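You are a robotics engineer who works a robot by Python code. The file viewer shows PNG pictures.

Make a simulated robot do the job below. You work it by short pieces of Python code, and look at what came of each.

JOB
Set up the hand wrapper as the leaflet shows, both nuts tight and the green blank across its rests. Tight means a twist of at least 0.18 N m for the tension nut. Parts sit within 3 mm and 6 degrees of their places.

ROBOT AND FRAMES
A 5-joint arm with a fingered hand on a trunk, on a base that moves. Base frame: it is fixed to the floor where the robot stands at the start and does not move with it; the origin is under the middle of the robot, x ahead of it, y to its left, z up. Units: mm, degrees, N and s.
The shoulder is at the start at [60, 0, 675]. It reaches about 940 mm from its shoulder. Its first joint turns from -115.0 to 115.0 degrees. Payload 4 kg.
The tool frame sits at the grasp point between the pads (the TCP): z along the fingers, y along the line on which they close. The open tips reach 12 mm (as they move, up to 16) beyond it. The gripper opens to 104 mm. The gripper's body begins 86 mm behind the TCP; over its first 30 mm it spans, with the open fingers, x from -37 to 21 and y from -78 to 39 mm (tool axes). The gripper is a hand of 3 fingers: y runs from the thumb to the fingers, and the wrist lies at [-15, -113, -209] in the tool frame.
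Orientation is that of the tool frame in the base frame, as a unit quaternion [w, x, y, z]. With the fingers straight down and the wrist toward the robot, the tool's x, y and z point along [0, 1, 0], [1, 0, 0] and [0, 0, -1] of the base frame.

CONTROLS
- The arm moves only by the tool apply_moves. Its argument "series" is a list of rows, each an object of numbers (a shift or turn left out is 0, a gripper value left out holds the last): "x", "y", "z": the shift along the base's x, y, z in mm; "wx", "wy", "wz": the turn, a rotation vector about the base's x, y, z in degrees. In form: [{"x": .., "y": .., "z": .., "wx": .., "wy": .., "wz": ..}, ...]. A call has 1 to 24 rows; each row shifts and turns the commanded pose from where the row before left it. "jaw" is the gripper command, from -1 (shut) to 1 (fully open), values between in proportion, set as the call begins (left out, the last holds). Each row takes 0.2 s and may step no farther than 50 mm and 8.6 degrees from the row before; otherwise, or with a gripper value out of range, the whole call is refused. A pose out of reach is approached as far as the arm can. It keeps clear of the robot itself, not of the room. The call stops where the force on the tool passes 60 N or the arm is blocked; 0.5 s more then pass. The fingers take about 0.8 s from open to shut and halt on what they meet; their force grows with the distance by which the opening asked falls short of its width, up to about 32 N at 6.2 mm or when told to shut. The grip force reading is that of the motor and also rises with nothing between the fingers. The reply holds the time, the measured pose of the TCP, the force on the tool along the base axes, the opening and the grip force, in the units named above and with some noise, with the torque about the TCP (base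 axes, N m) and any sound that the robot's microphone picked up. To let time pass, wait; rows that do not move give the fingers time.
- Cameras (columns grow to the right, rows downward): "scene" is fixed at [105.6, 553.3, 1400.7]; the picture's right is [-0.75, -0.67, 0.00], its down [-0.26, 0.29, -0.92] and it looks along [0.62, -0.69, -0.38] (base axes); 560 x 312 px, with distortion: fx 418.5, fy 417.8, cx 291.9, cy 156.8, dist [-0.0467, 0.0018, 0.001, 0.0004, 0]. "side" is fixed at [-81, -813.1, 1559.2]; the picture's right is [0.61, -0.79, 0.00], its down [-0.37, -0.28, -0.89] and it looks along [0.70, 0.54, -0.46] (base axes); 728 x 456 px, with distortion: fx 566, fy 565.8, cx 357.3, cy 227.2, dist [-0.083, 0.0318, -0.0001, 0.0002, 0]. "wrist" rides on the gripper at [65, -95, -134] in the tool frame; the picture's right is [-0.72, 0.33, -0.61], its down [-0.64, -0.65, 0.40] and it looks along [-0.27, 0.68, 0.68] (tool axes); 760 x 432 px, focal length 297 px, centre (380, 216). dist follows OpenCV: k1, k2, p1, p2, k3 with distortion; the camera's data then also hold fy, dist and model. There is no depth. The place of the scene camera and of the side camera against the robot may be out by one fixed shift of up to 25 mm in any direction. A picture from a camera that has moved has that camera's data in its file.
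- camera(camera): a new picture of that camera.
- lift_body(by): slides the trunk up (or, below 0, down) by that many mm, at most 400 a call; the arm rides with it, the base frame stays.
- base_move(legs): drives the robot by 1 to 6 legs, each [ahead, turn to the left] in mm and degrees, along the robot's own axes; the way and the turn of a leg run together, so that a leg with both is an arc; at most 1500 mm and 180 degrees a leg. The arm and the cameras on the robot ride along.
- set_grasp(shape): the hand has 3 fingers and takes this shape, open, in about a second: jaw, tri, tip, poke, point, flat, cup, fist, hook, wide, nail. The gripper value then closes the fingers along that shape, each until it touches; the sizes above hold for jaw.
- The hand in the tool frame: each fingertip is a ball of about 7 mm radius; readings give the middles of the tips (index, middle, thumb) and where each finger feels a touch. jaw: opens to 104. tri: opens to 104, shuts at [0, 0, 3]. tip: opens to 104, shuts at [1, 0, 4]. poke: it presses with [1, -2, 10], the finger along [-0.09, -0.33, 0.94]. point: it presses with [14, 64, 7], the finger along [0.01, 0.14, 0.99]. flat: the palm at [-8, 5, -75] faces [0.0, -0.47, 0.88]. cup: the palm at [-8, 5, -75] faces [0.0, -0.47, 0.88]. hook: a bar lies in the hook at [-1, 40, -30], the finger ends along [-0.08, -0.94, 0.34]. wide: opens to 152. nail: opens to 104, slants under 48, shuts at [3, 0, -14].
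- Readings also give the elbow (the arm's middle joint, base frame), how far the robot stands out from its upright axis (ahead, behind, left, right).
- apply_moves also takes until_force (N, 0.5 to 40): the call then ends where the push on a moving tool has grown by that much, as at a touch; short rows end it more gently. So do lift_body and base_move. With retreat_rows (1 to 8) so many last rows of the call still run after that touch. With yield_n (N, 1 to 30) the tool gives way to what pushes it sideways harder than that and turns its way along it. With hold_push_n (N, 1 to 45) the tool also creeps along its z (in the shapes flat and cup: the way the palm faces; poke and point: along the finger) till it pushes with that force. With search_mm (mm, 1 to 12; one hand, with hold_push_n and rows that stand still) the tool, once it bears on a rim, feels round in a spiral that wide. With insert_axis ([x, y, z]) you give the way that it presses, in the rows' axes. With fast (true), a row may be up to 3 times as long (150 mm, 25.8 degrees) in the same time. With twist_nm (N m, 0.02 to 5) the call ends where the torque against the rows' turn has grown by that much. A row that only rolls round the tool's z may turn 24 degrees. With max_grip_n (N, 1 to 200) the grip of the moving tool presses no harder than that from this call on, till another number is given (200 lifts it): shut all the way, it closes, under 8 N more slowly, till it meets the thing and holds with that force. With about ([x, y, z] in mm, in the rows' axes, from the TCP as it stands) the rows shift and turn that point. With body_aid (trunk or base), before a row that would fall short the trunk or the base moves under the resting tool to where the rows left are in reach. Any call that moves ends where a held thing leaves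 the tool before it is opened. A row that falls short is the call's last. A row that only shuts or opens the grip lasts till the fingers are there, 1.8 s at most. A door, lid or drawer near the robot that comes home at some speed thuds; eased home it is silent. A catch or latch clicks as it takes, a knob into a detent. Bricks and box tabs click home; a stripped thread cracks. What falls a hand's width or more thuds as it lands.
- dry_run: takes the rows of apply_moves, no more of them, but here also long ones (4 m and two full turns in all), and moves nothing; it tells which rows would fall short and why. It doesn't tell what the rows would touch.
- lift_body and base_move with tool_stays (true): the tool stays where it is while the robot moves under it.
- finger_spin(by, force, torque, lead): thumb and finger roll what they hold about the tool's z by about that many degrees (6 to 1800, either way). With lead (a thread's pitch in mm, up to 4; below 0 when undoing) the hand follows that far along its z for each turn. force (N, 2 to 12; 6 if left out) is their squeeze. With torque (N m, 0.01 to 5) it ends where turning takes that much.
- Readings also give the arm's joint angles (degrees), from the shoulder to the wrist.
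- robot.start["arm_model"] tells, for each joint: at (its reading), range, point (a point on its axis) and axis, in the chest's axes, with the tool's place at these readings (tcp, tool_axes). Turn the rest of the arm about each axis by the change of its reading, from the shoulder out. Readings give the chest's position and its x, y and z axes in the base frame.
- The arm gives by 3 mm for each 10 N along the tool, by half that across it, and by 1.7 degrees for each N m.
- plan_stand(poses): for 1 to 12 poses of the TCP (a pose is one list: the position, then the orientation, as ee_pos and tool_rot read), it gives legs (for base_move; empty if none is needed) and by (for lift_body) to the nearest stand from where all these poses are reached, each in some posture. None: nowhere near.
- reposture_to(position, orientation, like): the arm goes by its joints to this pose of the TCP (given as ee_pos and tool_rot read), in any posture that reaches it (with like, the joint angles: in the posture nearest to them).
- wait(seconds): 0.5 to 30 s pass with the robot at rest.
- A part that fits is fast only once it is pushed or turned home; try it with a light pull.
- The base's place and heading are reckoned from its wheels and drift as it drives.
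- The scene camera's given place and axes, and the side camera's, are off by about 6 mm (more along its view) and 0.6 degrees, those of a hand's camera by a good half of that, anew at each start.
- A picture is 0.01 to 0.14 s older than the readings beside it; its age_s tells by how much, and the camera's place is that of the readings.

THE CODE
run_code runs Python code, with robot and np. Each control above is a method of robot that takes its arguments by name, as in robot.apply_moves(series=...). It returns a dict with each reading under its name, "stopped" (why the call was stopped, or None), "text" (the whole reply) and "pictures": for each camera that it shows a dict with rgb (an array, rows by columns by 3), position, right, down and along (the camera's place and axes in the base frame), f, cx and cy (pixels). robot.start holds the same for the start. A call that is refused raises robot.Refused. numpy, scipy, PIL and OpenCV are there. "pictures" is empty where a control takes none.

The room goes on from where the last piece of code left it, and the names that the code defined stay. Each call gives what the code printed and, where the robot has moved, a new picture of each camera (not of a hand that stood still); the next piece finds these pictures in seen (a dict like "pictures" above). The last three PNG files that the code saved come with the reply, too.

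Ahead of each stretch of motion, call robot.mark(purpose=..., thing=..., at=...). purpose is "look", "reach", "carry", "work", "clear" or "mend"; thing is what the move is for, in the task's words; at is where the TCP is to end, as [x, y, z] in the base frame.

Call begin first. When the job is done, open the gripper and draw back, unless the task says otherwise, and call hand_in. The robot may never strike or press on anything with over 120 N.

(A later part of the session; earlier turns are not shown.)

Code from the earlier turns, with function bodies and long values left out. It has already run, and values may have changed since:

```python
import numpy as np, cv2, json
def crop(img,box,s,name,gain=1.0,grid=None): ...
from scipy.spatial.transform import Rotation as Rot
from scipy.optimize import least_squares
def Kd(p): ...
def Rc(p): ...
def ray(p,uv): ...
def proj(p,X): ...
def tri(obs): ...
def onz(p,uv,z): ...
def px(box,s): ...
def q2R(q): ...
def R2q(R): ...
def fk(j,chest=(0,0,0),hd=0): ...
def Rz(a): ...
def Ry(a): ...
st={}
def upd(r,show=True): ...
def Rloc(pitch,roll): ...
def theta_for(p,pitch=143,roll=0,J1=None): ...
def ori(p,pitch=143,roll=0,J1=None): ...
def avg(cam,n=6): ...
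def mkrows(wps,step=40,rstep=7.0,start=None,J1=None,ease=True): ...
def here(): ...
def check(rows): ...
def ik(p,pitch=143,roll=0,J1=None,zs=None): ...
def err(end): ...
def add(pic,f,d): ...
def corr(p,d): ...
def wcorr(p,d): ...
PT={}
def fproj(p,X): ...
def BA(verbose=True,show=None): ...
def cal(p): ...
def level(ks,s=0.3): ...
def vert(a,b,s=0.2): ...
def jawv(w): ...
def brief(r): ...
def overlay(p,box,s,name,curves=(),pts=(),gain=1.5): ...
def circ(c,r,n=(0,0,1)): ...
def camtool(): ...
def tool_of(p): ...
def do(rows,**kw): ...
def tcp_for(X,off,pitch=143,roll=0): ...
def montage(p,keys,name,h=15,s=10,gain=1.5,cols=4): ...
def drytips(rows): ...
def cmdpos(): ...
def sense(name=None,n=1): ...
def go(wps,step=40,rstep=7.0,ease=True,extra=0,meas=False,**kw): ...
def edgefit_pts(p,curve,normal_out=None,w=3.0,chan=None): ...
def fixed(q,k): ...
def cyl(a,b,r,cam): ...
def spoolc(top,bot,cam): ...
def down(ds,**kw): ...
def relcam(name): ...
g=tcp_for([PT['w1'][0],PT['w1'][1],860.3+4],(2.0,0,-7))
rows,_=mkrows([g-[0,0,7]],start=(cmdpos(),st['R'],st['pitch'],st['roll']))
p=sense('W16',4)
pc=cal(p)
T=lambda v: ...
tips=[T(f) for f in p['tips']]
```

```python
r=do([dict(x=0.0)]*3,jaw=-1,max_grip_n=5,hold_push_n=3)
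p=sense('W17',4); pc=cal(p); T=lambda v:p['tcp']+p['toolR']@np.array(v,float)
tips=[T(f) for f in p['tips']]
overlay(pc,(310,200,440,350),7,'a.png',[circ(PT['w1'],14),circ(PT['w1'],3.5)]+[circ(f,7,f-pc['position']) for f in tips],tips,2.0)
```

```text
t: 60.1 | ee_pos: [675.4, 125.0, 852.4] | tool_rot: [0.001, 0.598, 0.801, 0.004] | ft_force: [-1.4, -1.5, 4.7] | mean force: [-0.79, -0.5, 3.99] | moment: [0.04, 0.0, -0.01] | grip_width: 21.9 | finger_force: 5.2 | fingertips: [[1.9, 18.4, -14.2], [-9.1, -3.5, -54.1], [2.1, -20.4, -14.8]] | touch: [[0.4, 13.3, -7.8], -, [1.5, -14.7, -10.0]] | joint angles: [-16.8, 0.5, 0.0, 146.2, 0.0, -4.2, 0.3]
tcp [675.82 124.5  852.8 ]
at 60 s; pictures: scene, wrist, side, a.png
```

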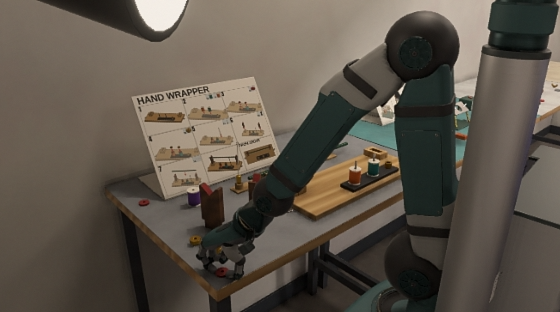

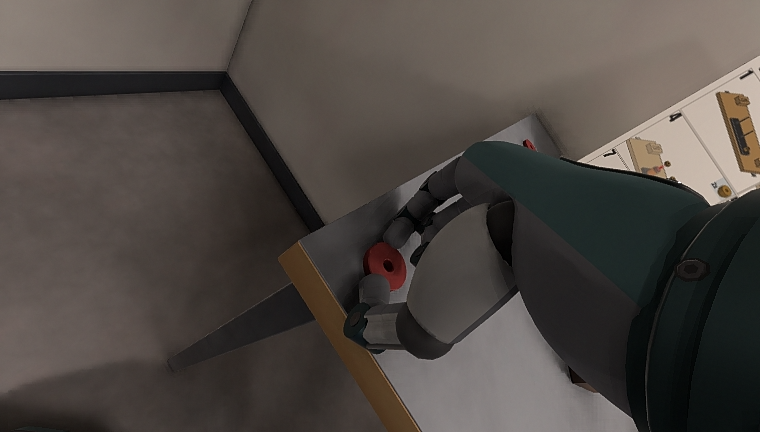

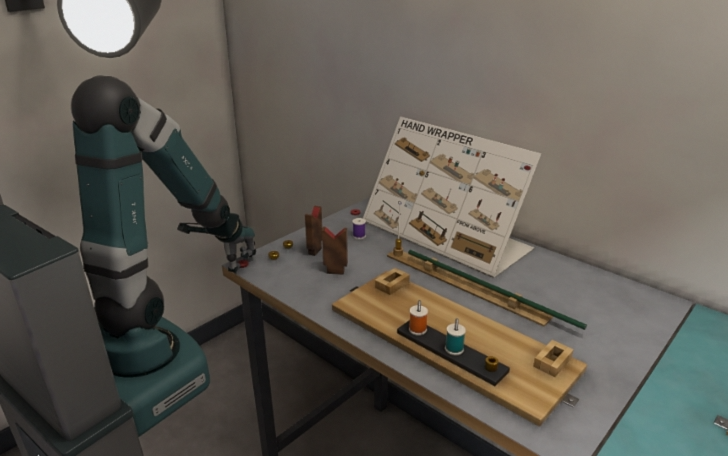

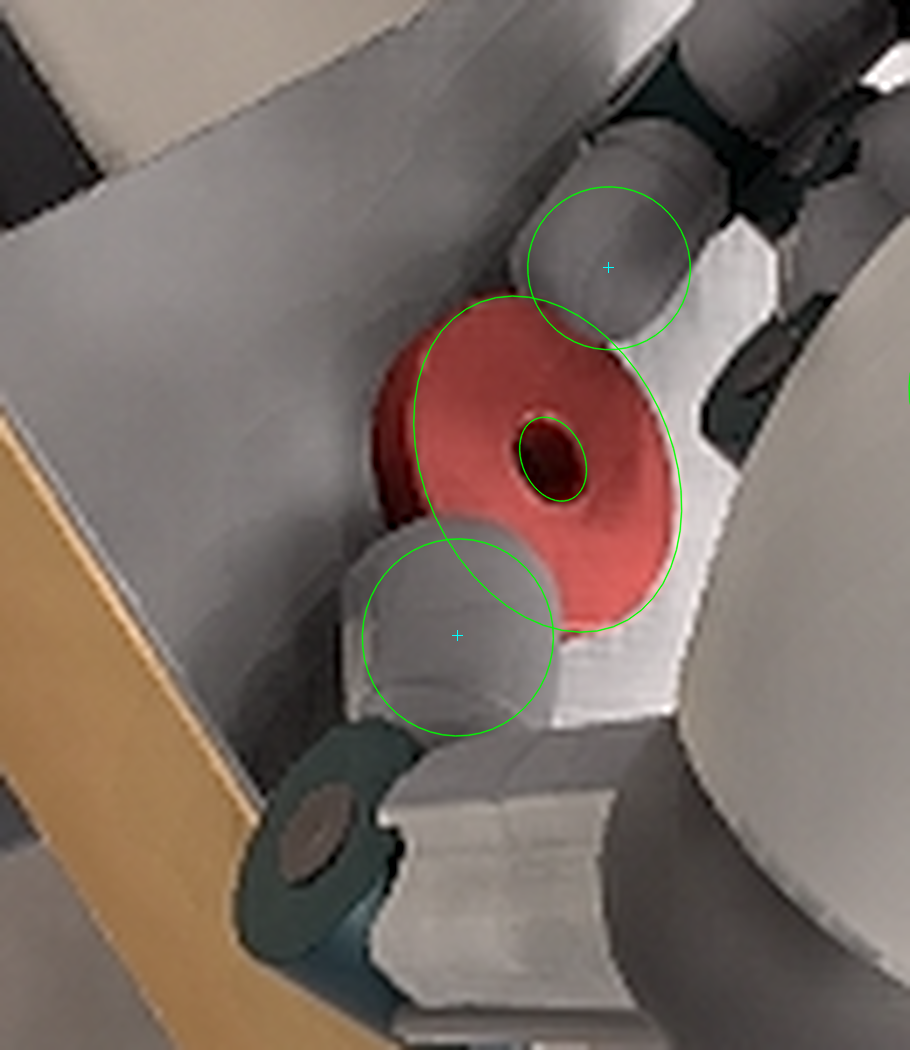

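```python
offw=(PT['w1']-p['tcp'])@p['toolR']; print(offw)
robot.mark(purpose='carry',thing='washer',at=[676,123,893])
r=do([dict(z=8.0)]*5)
p=sense('W18',4); pc=cal(p); T=lambda v:p['tcp']+p['toolR']@np.array(v,float)
overlay(pc,(330,215,430,315),10,'a.png',[circ(T(offw),14),circ(T(offw),3.5),circ(T(offw+[0,0,5]),14)],[],2.0)
```

```text
[ -0.95  -0.23 -12.57]
t: 61.6 | ee_pos: [676.1, 125.0, 892.3] | tool_rot: [0.001, 0.598, 0.801, 0.004] | ft_force: [0.2, 0.4, 0.4] | moment: [-0.02, -0.02, -0.01] | grip_width: 21.4 | finger_force: 4.5 | fingertips: [[2.6, 18.1, -13.1], [-9.6, -3.3, -57.8], [2.1, -20.4, -14.8]] | touch: [[-0.1, 13.1, -9.8], -, [0.7, -13.7, -10.5]] | joint angles: [-16.7, -6.0, 0.0, 144.2, 0.0, 4.4, 0.3]
tcp [676.19 124.23 892.07]
at 62 s; pictures: scene, wrist, side, a.png
```

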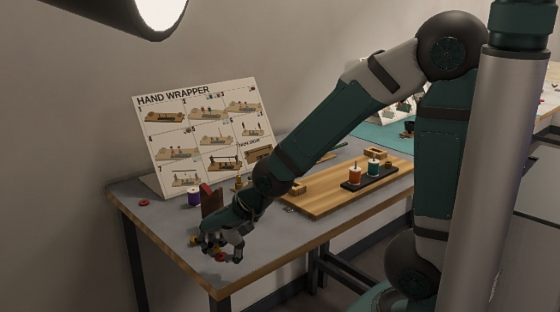

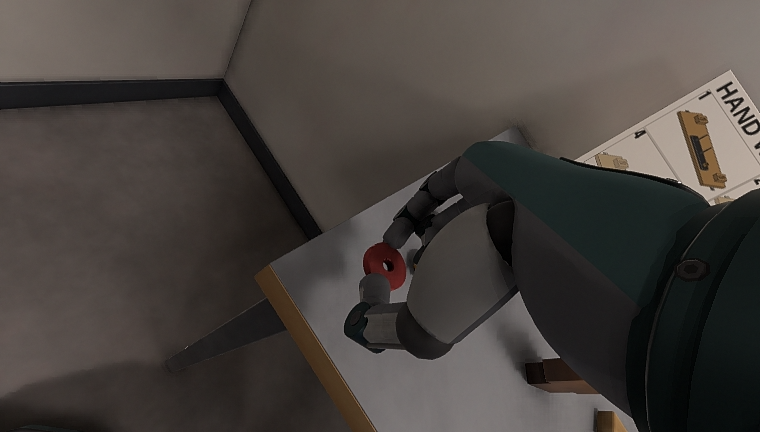

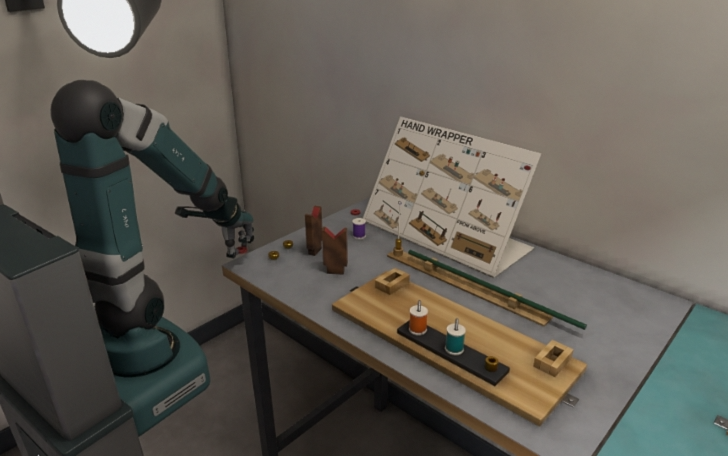

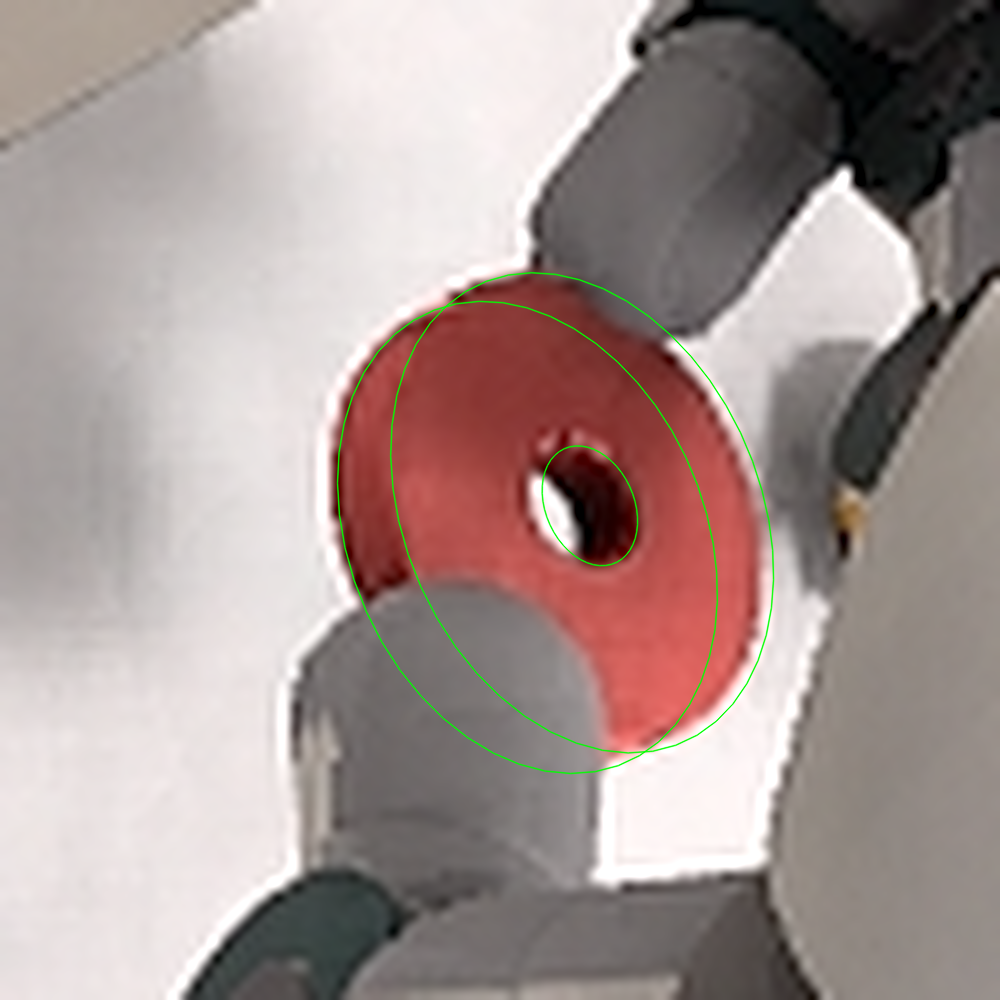

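```python
g=tcp_for(PT['pin1']+[0,0,24],(-0.5,-0.2,-7.5)); print(g)
robot.mark(purpose='carry',thing='washer',at=g.tolist())
go([(688,50,922),(692,-70,950),(690,-220,975),g],step=30)
p=sense('W19',8); pc=cal(p); T=lambda v:p['tcp']+p['toolR']@np.array(v,float)
overlay(pc,(310,215,430,325),10,'a.png',[circ(PT['pin1'],3)],[],1.8)
S3=avg('side',10); s=fixed(S3,'S')
overlay(s,(395,270,445,320),18,'b.png',[circ(T(offw),14),circ(T(offw+[0,0,5]),14)],[PT['pin1']],1.5)
C3=avg('scene',10); c=fixed(C3,'C')
overlay(c,(335,135,380,175),20,'c.png',[circ(T(offw),14),circ(T(offw+[0,0,5]),14)],[PT['pin1']],1.5)
```

```text
[ 681.86 -367.85  973.57]
t: 66.3 | ee_pos: [681.3, -368.7, 973.8] | tool_rot: [0.001, 0.929, 0.37, -0.002] | ft_force: [0.2, -0.3, -0.5] | moment: [0.01, -0.01, -0.03] | grip_width: 22.2 | finger_force: 2.8 | fingertips: [[2.4, 16.7, -14.1], [-9.4, -4.3, -54.2], [0.8, -20.9, -15.2]] | touch: [[-0.3, 12.7, -10.3], -, [-0.2, -14.6, -10.4]] | joint angles: [46.8, 7.3, 0.0, 112.9, 0.0, 22.7, -0.3]
tcp [ 681.23 -368.76  974.41] pos err [-0.62 -0.91  0.84] rot err [-0.17  0.13  0.14]
at 66 s; pictures: scene, wrist, side, a.png, b.png, c.png
```

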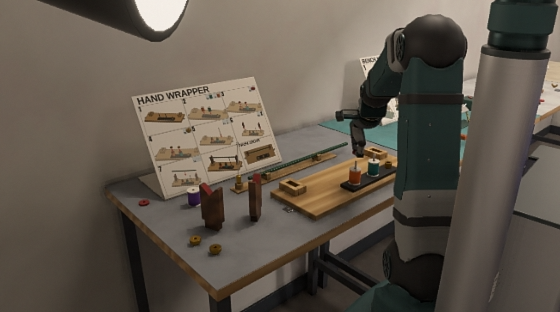

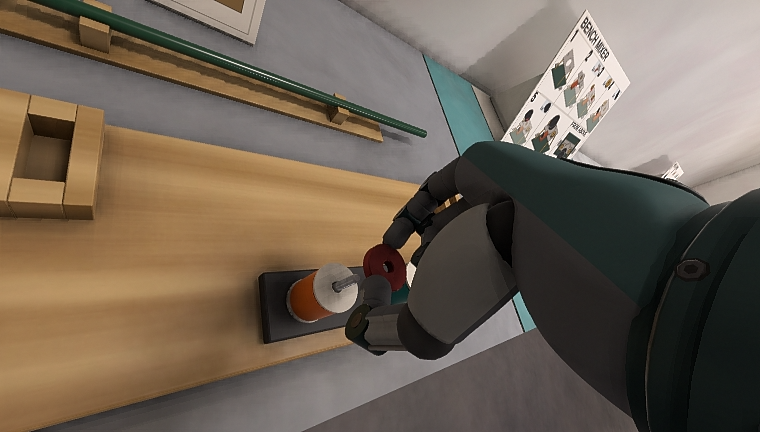

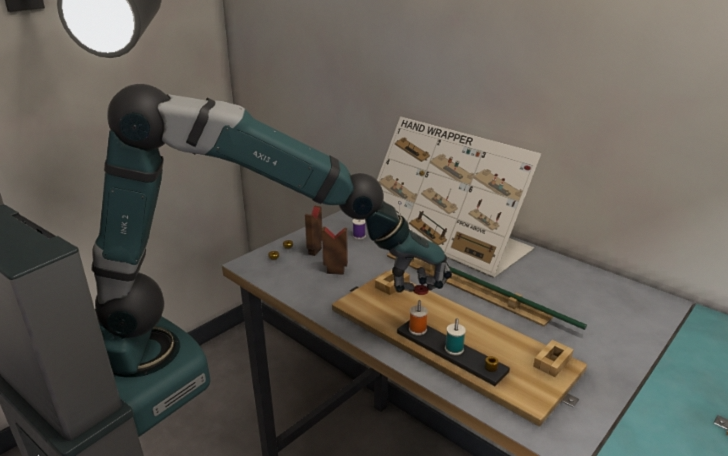

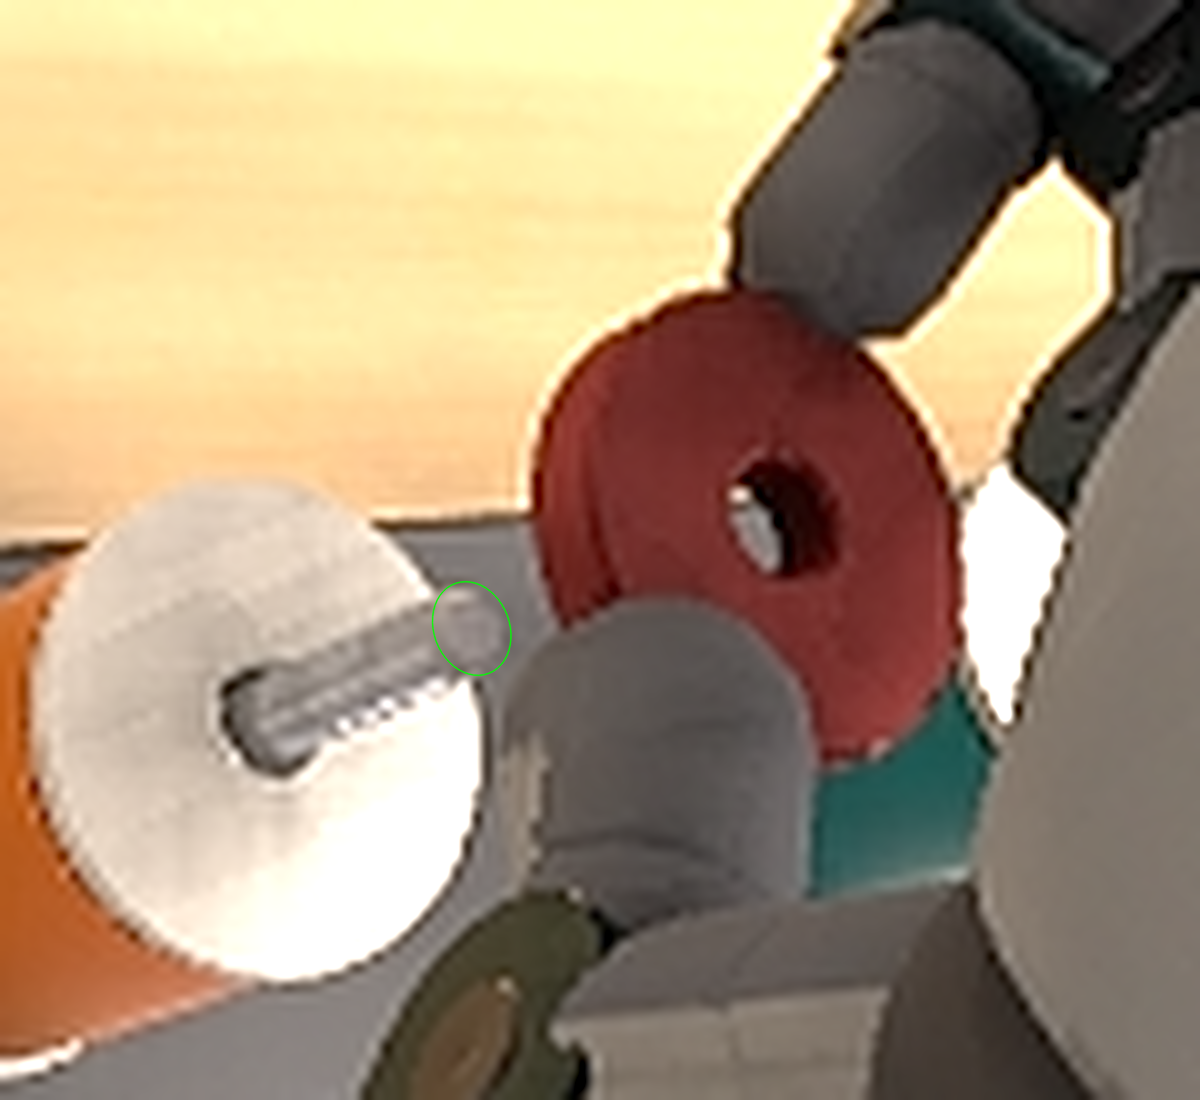

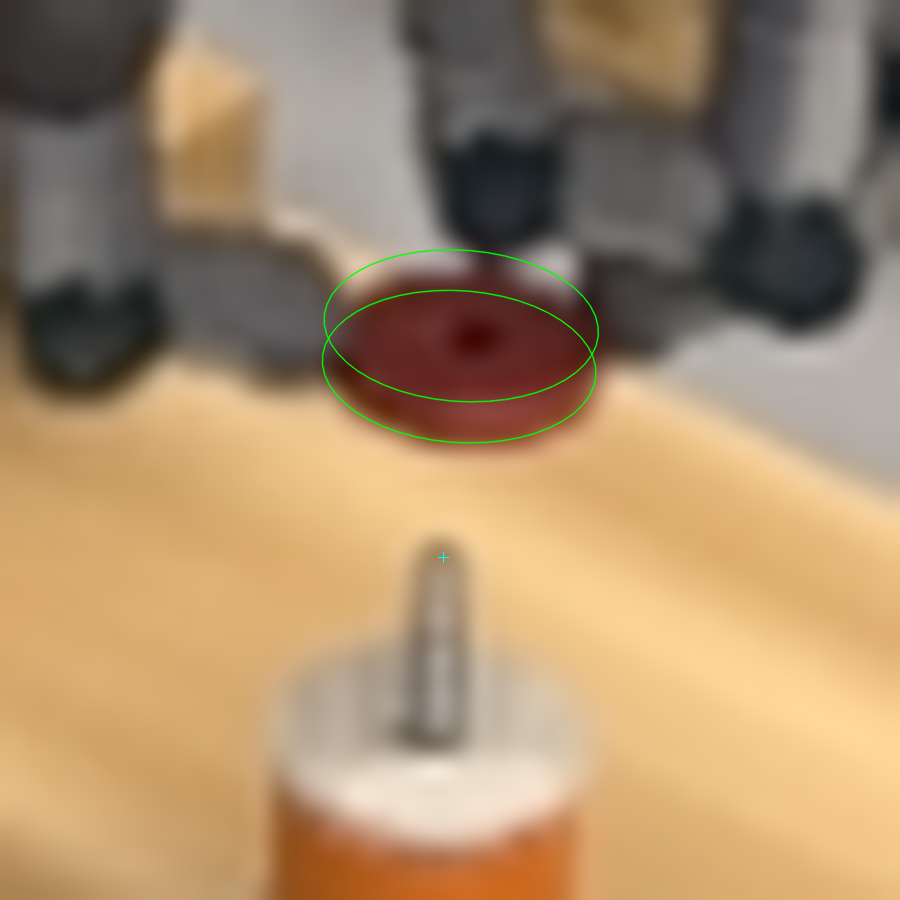

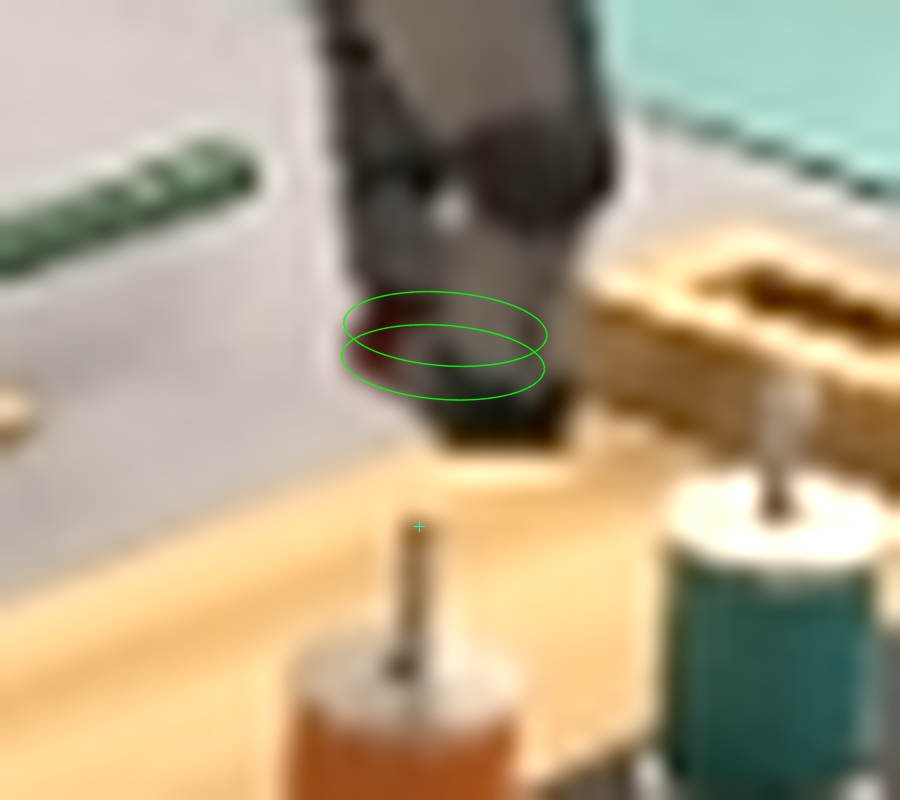

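```python
def fitdisc(cam,f,rings,X0,others=(),tiltsd=8.0,zsd=None):
    """rings: list of (radius, depth below top, [pixel pts in zoom]); returns top centre, axis"""
    def un(x):
        ax=Rot.from_rotvec(np.radians([x[3],x[4],0])).apply([0,0,1.]); return x[:3],ax
    def res(x):
        c,ax=un(x); r=[]
        for rad,d,pts in rings:
            cc_=c-d*ax
            for q in pts:
                o,v=ray(cam,f(*q)); P=o+v*((cc_-o)@ax)/(v@ax); r.append((np.linalg.norm(P-cc_)-rad)/0.25)
        for cm,uv in others: r+=list((fproj(cm,c)-uv)/0.25)
        r+=[x[3]/tiltsd,x[4]/tiltsd]
        if zsd: r.append((x[2]-X0[2])/zsd)
        return np.array(r)
    s_=least_squares(res,np.r_[X0,0,0],loss='soft_l1'); c,ax=un(s_.x)
    print('fit',s_.x,'sd',np.sqrt(np.diag(np.linalg.inv(s_.jac.T@s_.jac))),'rms',np.sqrt(np.mean(res(s_.x)**2)))
    return c,ax
f=px((310,215),10)
rings=[(14,0,[(690,295),(740,289),(890,385),(935,460),(960,550),(955,640),(915,725),(860,762),(600,420),(595,500),(615,590)]),(14,5,[(580,368),(545,425),(532,490),(540,570),(558,620)]),(3.6,0,[(730,490),(765,457),(815,478),(838,530),(795,578),(755,560)]),(3.6,5,[(765,510),(783,550)])]
cw,ax=fitdisc(pc,f,rings,T(offw),[(s,px((395,270),18)(475,338))],zsd=1.0)
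print(cw,(cw-p['tcp'])@p['toolR'],ax)
pinw=onz(pc,f(472,630),PT['pin1'][2]); print('pin',pinw,'delta',pinw-(cw-5*ax))
overlay(pc,(340,230,420,305),12,'a.png',[circ(cw,14,ax),circ(cw,3.6,ax),circ(cw-5*ax,14,ax),circ(cw-5*ax,3.6,ax)],[],2.0)
print(cmdpos(),st['p'])
```

```text
fit [ 679.89 -369.93  985.48    1.2    -0.42] sd [0.14 0.47 0.5  0.62 1.42] rms 1.1641096308397858
[ 679.89 -369.93  985.48] [ -1.82  -0.06 -11.06] [-0.01 -0.02  1.  ]
pin [ 681.21 -368.03  957.07] delta [  1.28   1.8  -23.41]
[ 681.59 -368.12  973.69] [ 681.23 -368.76  974.41]
at 66 s; pictures: scene, wrist, side, a.png
```

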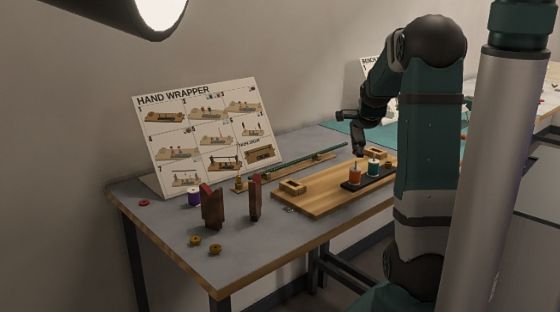

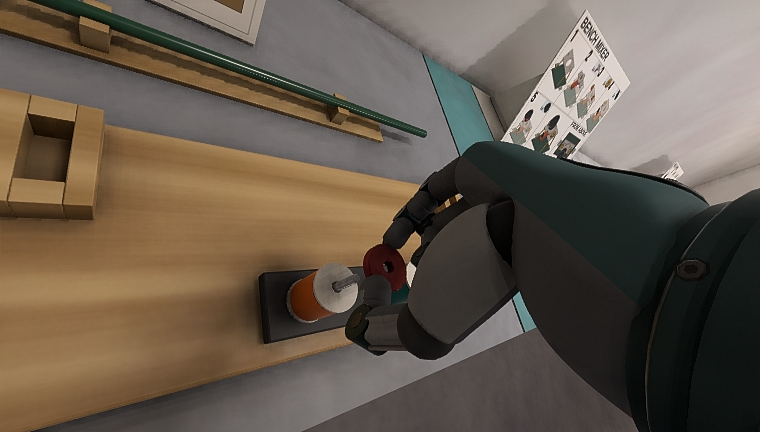

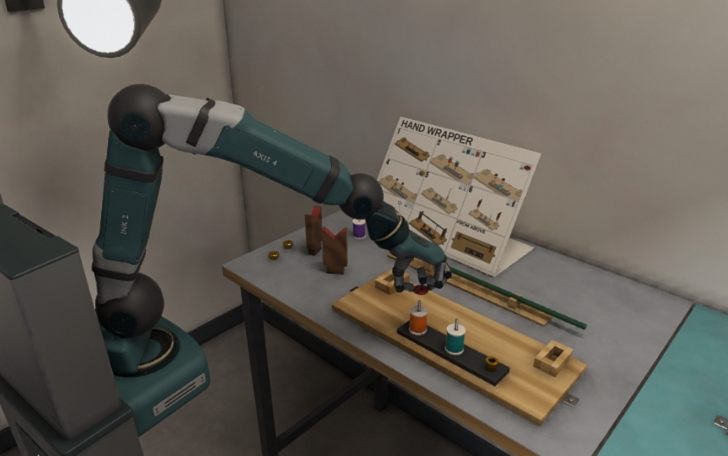

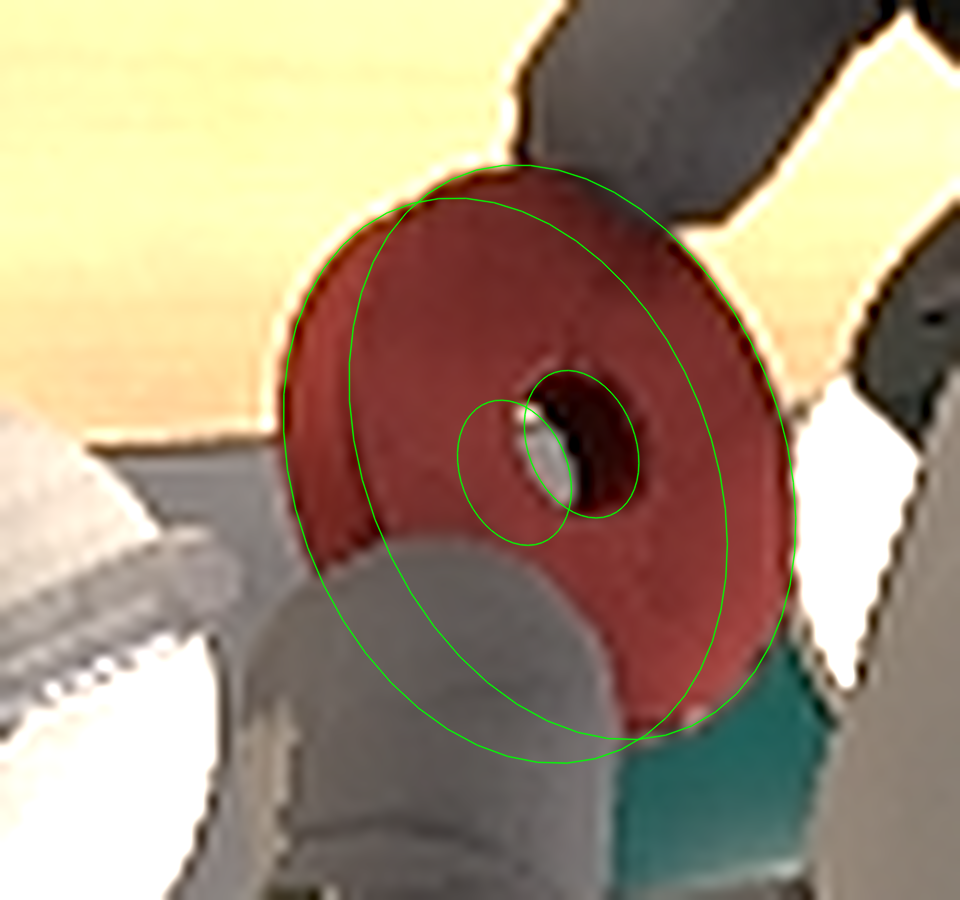

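```python
offb=(cw-5*ax-p['tcp'])@p['toolR']
tg=st['p']+[1.0,1.7,-20.5]
robot.mark(purpose='carry',thing='washer',at=[tg[0],tg[1],929])
r=go([tg+[0,0,8],tg],step=7,meas=True)
p=sense('W20',8); pc=cal(p); T=lambda v:p['tcp']+p['toolR']@np.array(v,float)
print(T(offb)-PT['pin1'])
overlay(pc,(320,225,420,310),12,'a.png',[circ(T(offb),14),circ(T(offb),3.6),circ(T(offb-[0,0,5]),14)]+cyl(PT['pin1'],PT['pin1']-[0,0,22.3],3,pc)+[circ(PT['pin1']-[0,0,22.3],3)],[],1.6)
S3=avg('side',10); s=fixed(S3,'S')
overlay(s,(400,280,440,320),22,'b.png',[circ(T(offb),14),circ(T(offb-[0,0,5]),14)]+cyl(PT['pin1'],PT['pin1']-[0,0,22.3],3,s),[T(offb-[0,0,5])],1.5)
```

```text
t: 67.5 | ee_pos: [683.1, -366.1, 953.7] | tool_rot: [0.0, 0.929, 0.371, 0.0] | ft_force: [0.1, 0.4, 0.1] | moment: [-0.04, 0.05, -0.02] | grip_width: 22.2 | finger_force: 3.2 | fingertips: [[2.4, 16.7, -14.1], [-9.4, -4.3, -54.2], [0.8, -20.9, -15.2]] | touch: [[0.5, 12.2, -10.0], -, [0.6, -14.9, -10.9]] | joint angles: [46.6, 8.8, 0.0, 114.8, 0.0, 19.4, -0.1]
tcp [ 682.53 -366.54  954.  ] pos err [0.3  0.52 0.09] rot err [-0.04  0.07  0.11]
[-0.13  0.42  3.  ]
at 68 s; pictures: scene, wrist, side, a.png, b.png
```

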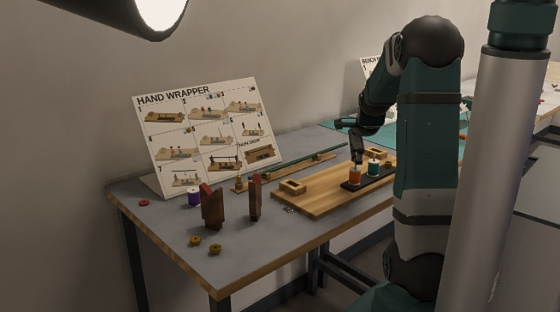

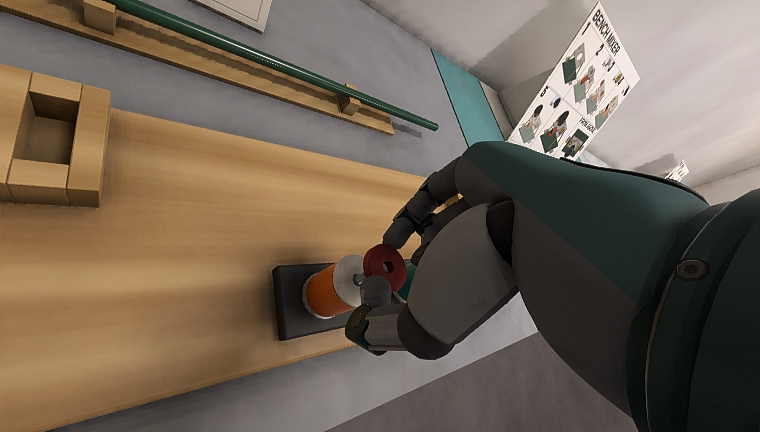

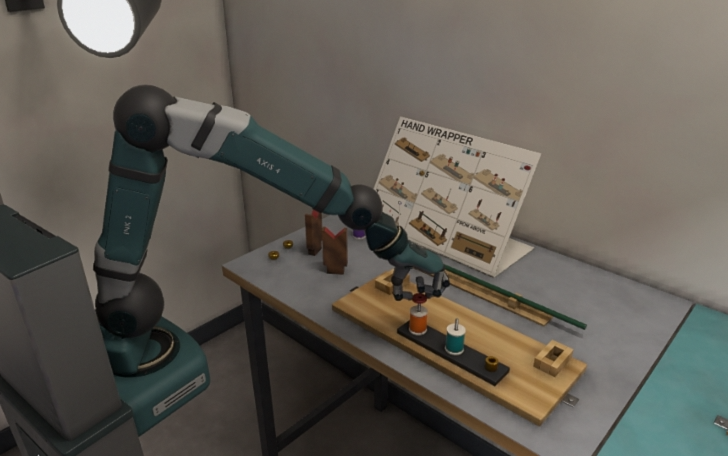

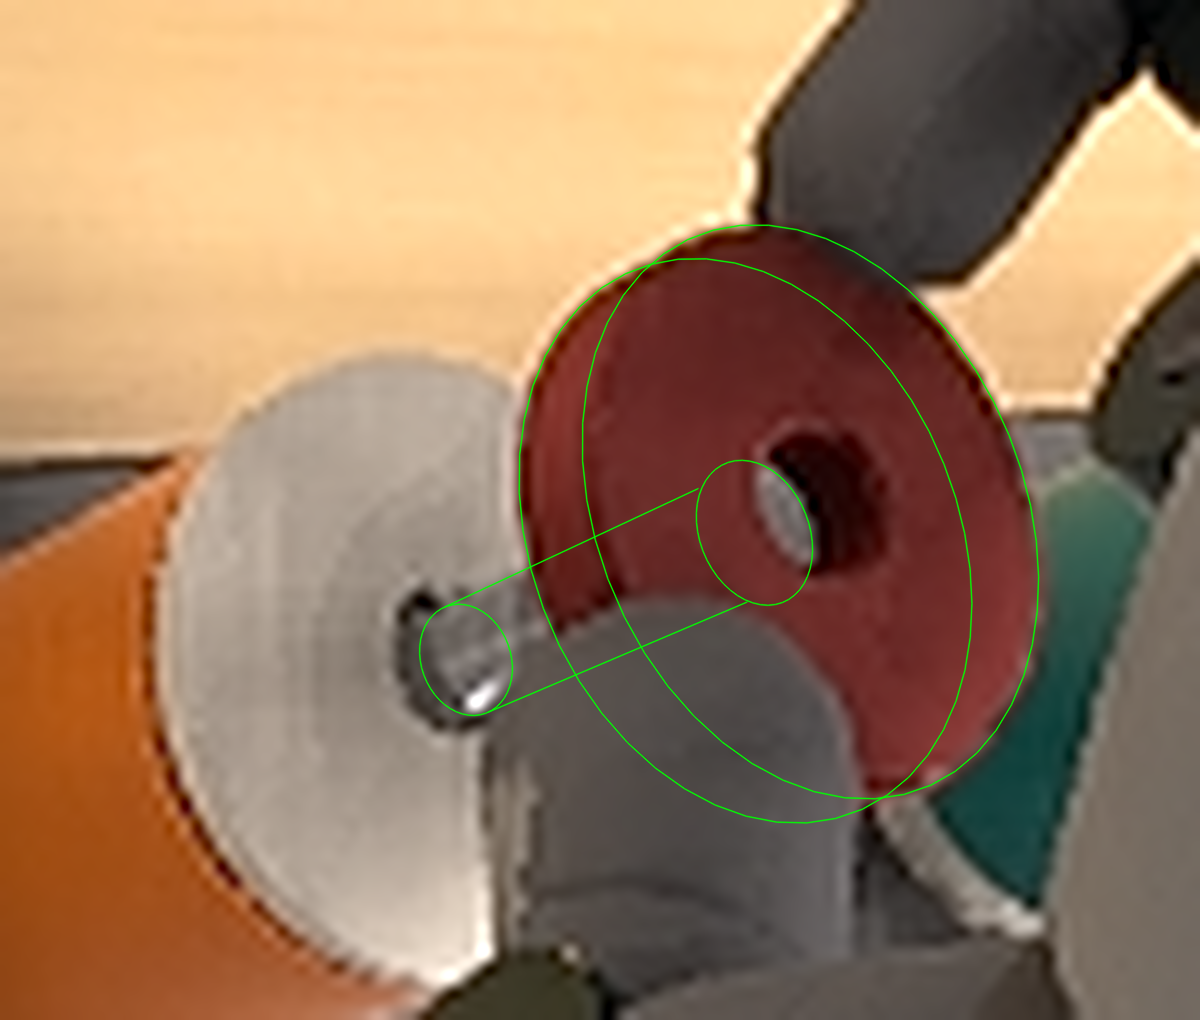

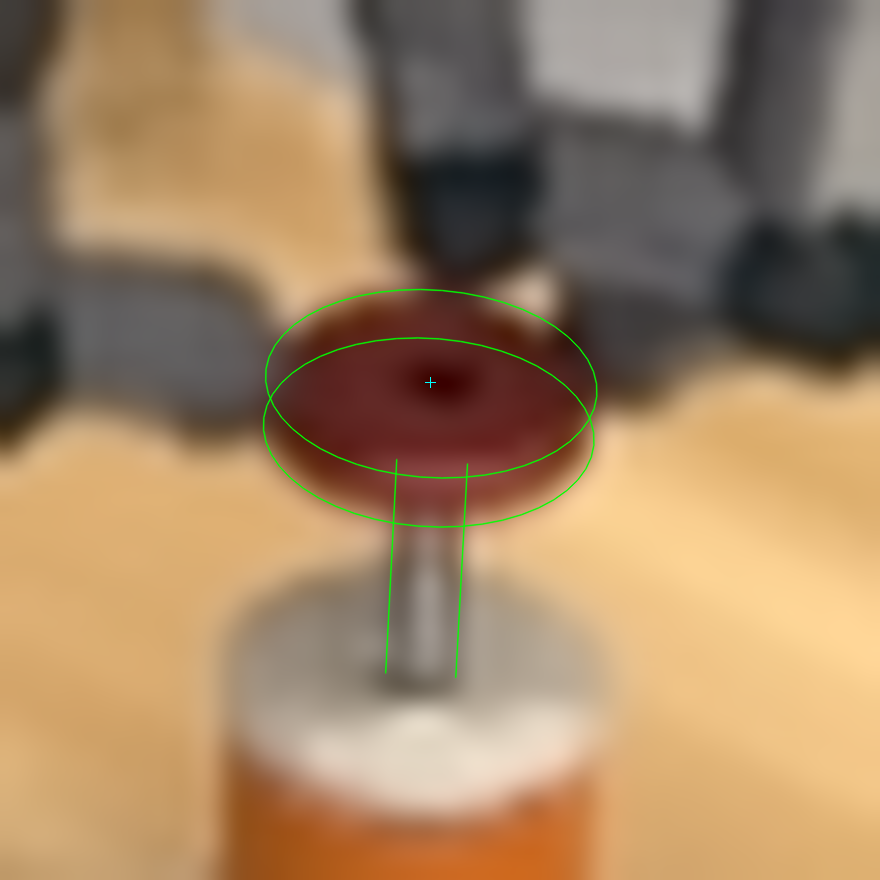

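```python
r=down([1.2]*7+[3]*4+[1.5,1.5,1.2,1.2,1.0],until_force=2)
p=sense('W21',4); pc=cal(p); T=lambda v:p['tcp']+p['toolR']@np.array(v,float)
overlay(pc,(320,225,420,310),10,'a.png',[circ(T(offb),14),circ(T(offb-[0,0,5]),14)],[],1.6)
```

```text
t: 71.4 | ee_pos: [683.2, -366.1, 929.5] | tool_rot: [0.0, 0.929, 0.371, 0.0] | ft_force: [-0.7, 0.1, 0.6] | moment: [0.0, 0.01, -0.01] | grip_width: 22.7 | finger_force: 2.9 | fingertips: [[2.4, 16.7, -14.1], [-9.4, -4.3, -54.2], [1.8, -21.3, -15.2]] | touch: [[0.1, 12.3, -9.7], -, [-0.3, -14.2, -10.1]] | joint angles: [46.5, 11.0, 0.0, 116.6, 0.0, 15.4, 0.0] | stopped in row 16: the force on the tool changed by as much as was asked; the commanded pose now lies on the row's line, as far along as the tool got
tcp [ 683.1  -366.14  928.72]
at 71 s; pictures: scene, wrist, side, a.png
```

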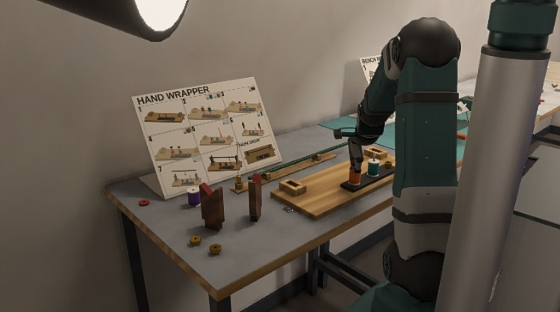

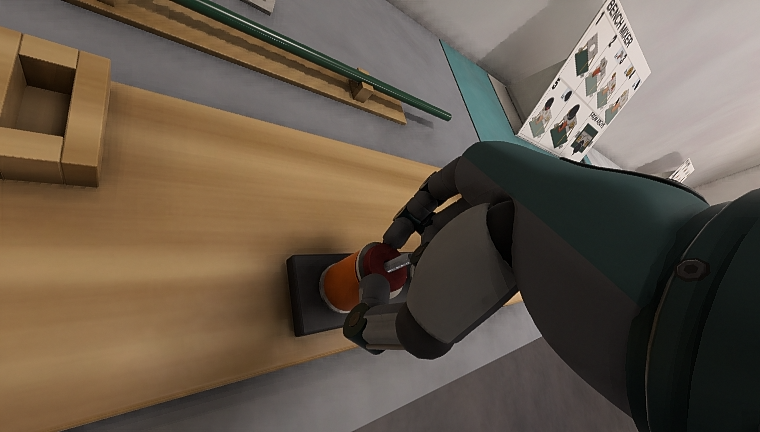

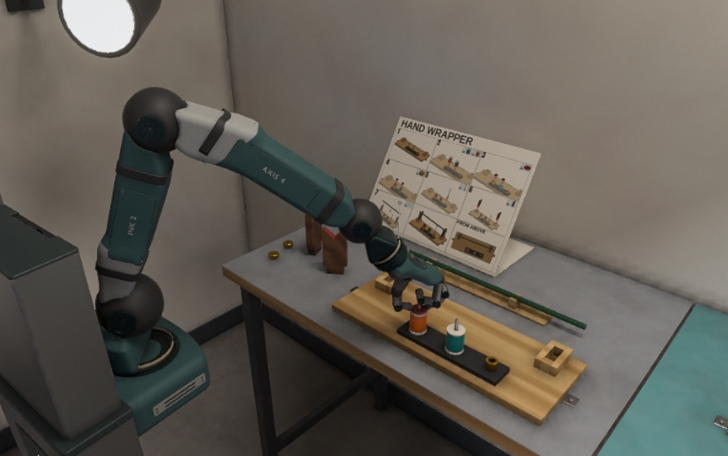

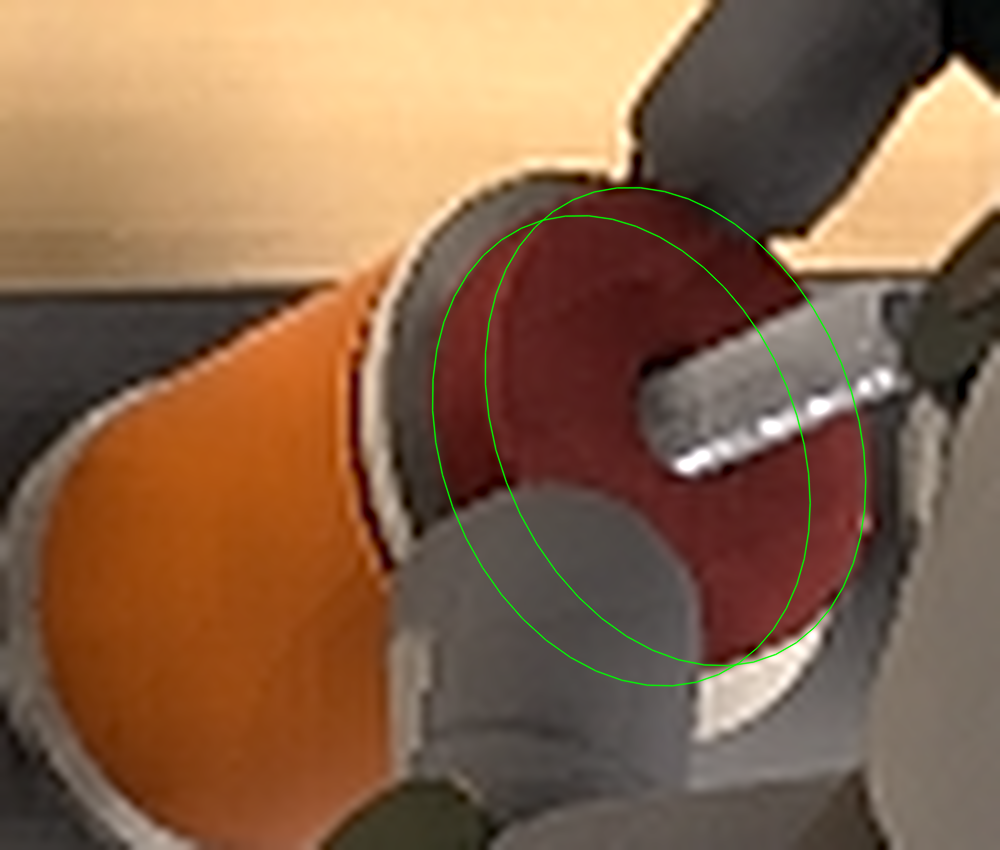

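```python
robot.mark(purpose='clear',thing='washer',at=[683,-366,970])
do([dict(z=0.7)],jaw=jawv(40))
g=tcp_for([PT['w2'][0],PT['w2'][1],885],(1.5,-0.3,0)); print(g)
robot.mark(purpose='reach',thing='washer',at=g.tolist())
go([(683,-366,962),(725,-295,1015),(865,-30,1025),(985,76,965),g],step=42)
p=sense('W22',6); pc=cal(p); T=lambda v:p['tcp']+p['toolR']@np.array(v,float)
overlay(pc,(310,215,430,325),9,'a.png',[circ(PT['w2'],14),circ(PT['w2'],3.5)],[],2.0)
```

```text
t: 72.7 | ee_pos: [681.7, -365.7, 930.8] | tool_rot: [0.001, 0.929, 0.37, 0.0] | ft_force: [-0.7, -2.0, 2.7] | moment: [0.05, -0.01, -0.01] | grip_width: 40.7 | finger_force: 0.1 | fingertips: [[0.6, 27.1, -13.2], [-9.3, -4.3, -47.9], [1.2, -27.3, -15.0]] | touch: [-, [-4.3, 0.3, -27.1], -] | joint angles: [46.5, 10.9, 0.0, 116.5, 0.0, 15.6, 0.0]
tcp [ 681.82 -365.98  930.53]
[1062.23   76.86  885.  ]
t: 77.2 | ee_pos: [1064.8, 77.6, 884.9] | tool_rot: [-0.003, 0.679, 0.734, -0.002] | ft_force: [-0.4, -0.3, 0.1] | moment: [0.01, 0.02, 0.0] | grip_width: 40.7 | finger_force: 0.0 | fingertips: [[0.6, 27.1, -13.2], [-8.8, -4.4, -47.0], [1.2, -27.3, -15.0]] | joint angles: [-4.7, 52.6, 0.0, 56.3, 0.0, 34.6, 0.2]
tcp [1063.58   76.49  885.35] pos err [ 1.35 -0.37  0.35] rot err [ 0.04  0.46 -0.26]
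at 77 s; pictures: scene, wrist, side, a.png
```

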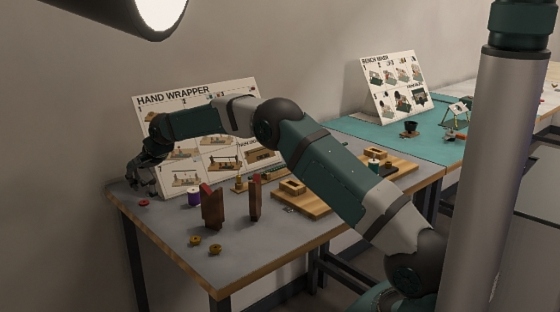

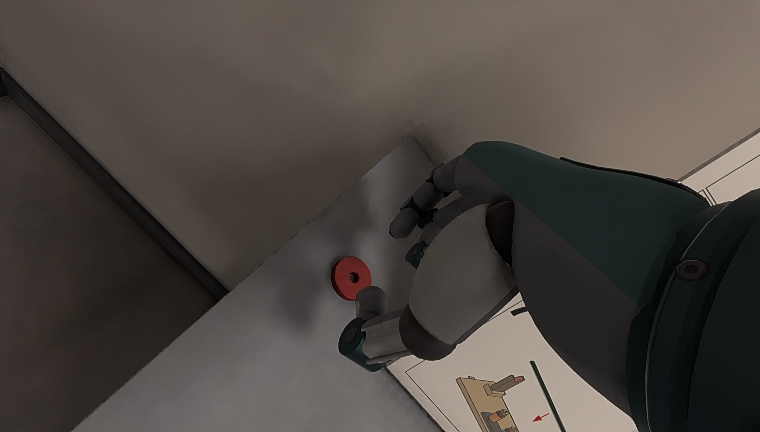

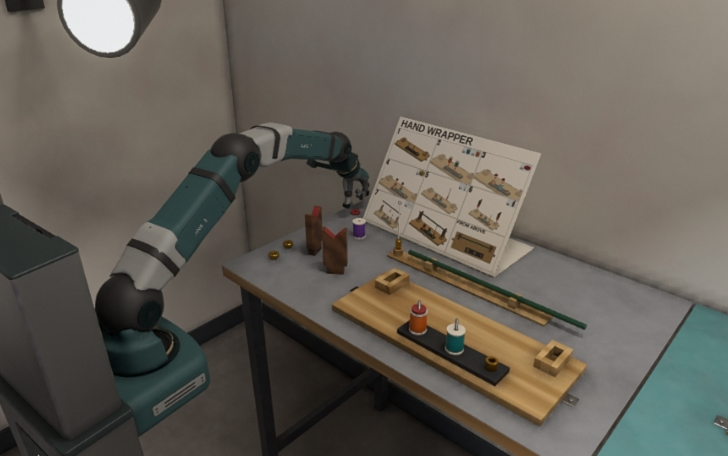

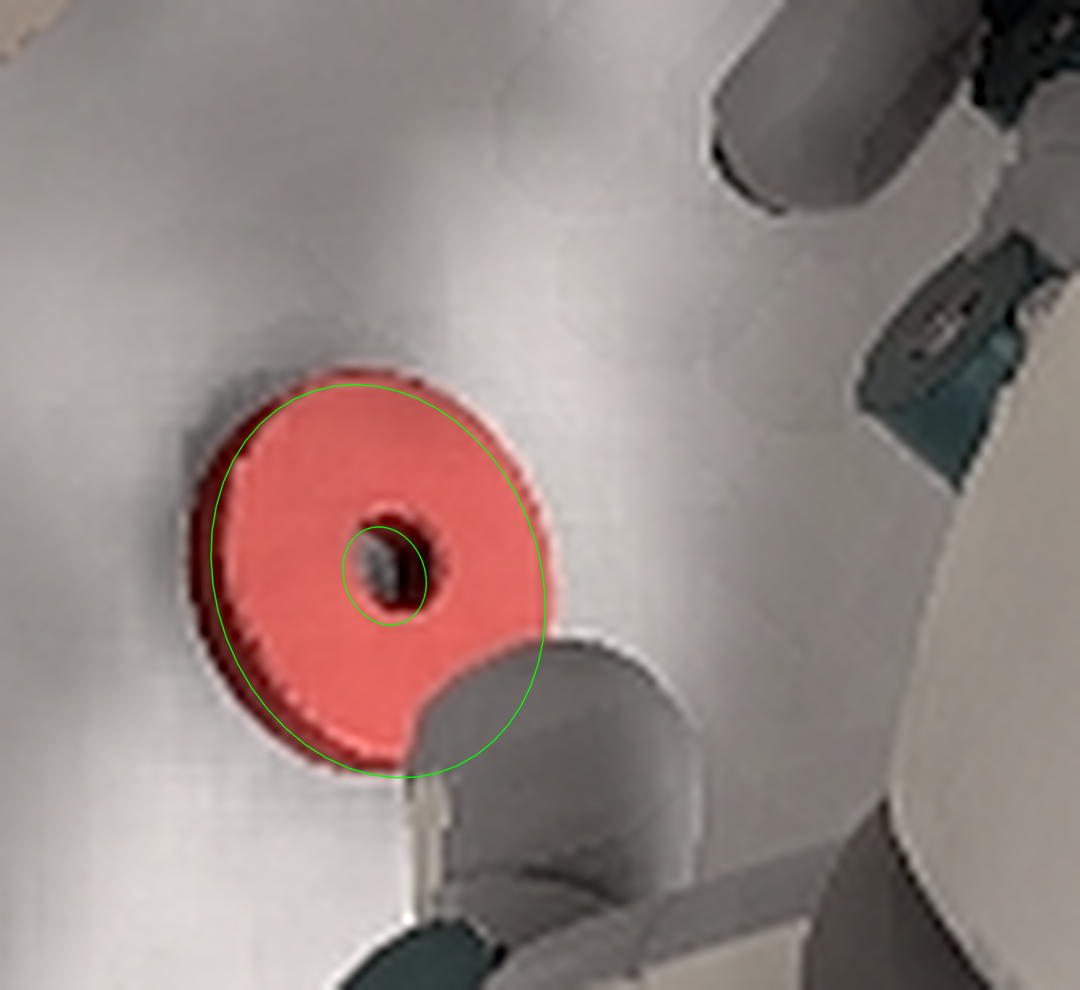

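```python
uv=px((310,215),9)(398,563); add('W22',None,dict(w2=uv))
X=onz(pc,uv,865.3); print(X,PT['w2'])
g=tcp_for([X[0],X[1],860.0+3],(1.2,-0.4,-7)); print(g)
c0=cmdpos(); e=st['p']-c0; print('track',e)
robot.mark(purpose='reach',thing='washer',at=(g-[0,0,3]).tolist())
a=g-0.5*np.array([e[0],e[1],0])
r=go([a+[0,0,14],a],step=8,until_force=3)
r=do([dict(x=0.0)]*6,hold_push_n=3)
p=sense('W23',4); pc=cal(p); T=lambda v:p['tcp']+p['toolR']@np.array(v,float)
overlay(pc,(330,215,430,325),8,'a.png',[circ(X,14),circ(X,3.5)],[T([1.2,-0.4,-12])],2.0)
print((X-p['tcp'])@p['toolR'])
```

```text
[1063.36   77.89  865.3 ] [1061.81   78.33  865.4 ]
[1063.86   76.73  856.  ]
track [ 1.63 -0.11  0.36]
t: 78.9 | ee_pos: [1064.4, 77.3, 855.6] | tool_rot: [0.001, 0.678, 0.735, 0.002] | ft_force: [0.0, 0.1, 0.0] | moment: [-0.04, 0.0, 0.0] | grip_width: 40.7 | finger_force: 0.1 | fingertips: [[0.6, 27.1, -13.2], [-8.8, -4.4, -47.0], [1.2, -27.3, -15.0]] | joint angles: [-4.8, 53.9, 0.0, 59.0, 0.0, 29.8, 0.2]
tcp [1063.83   77.34  855.75] pos err [ 0.79  0.55 -0.25] rot err [ 0.1  -0.27 -0.11]
t: 80.2 | ee_pos: [1063.6, 79.0, 853.3] | tool_rot: [0.002, 0.679, 0.734, 0.004] | ft_force: [-0.6, 0.0, 2.6] | mean force: [0.11, -0.2, 1.34] | moment: [0.0, -0.07, 0.02] | grip_width: 40.9 | finger_force: 0.1 | fingertips: [[0.9, 26.8, -14.0], [-8.8, -4.4, -47.0], [1.2, -27.3, -15.0]] | touch: [[5.2, 24.3, -7.3], -, -] | joint angles: [-4.8, 54.1, 0.0, 59.1, 0.0, 29.3, 0.2]
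tcp [1063.73   77.74  853.41]
[  0.2   -0.26 -11.89]
at 80 s; pictures: scene, wrist, side, a.png
```

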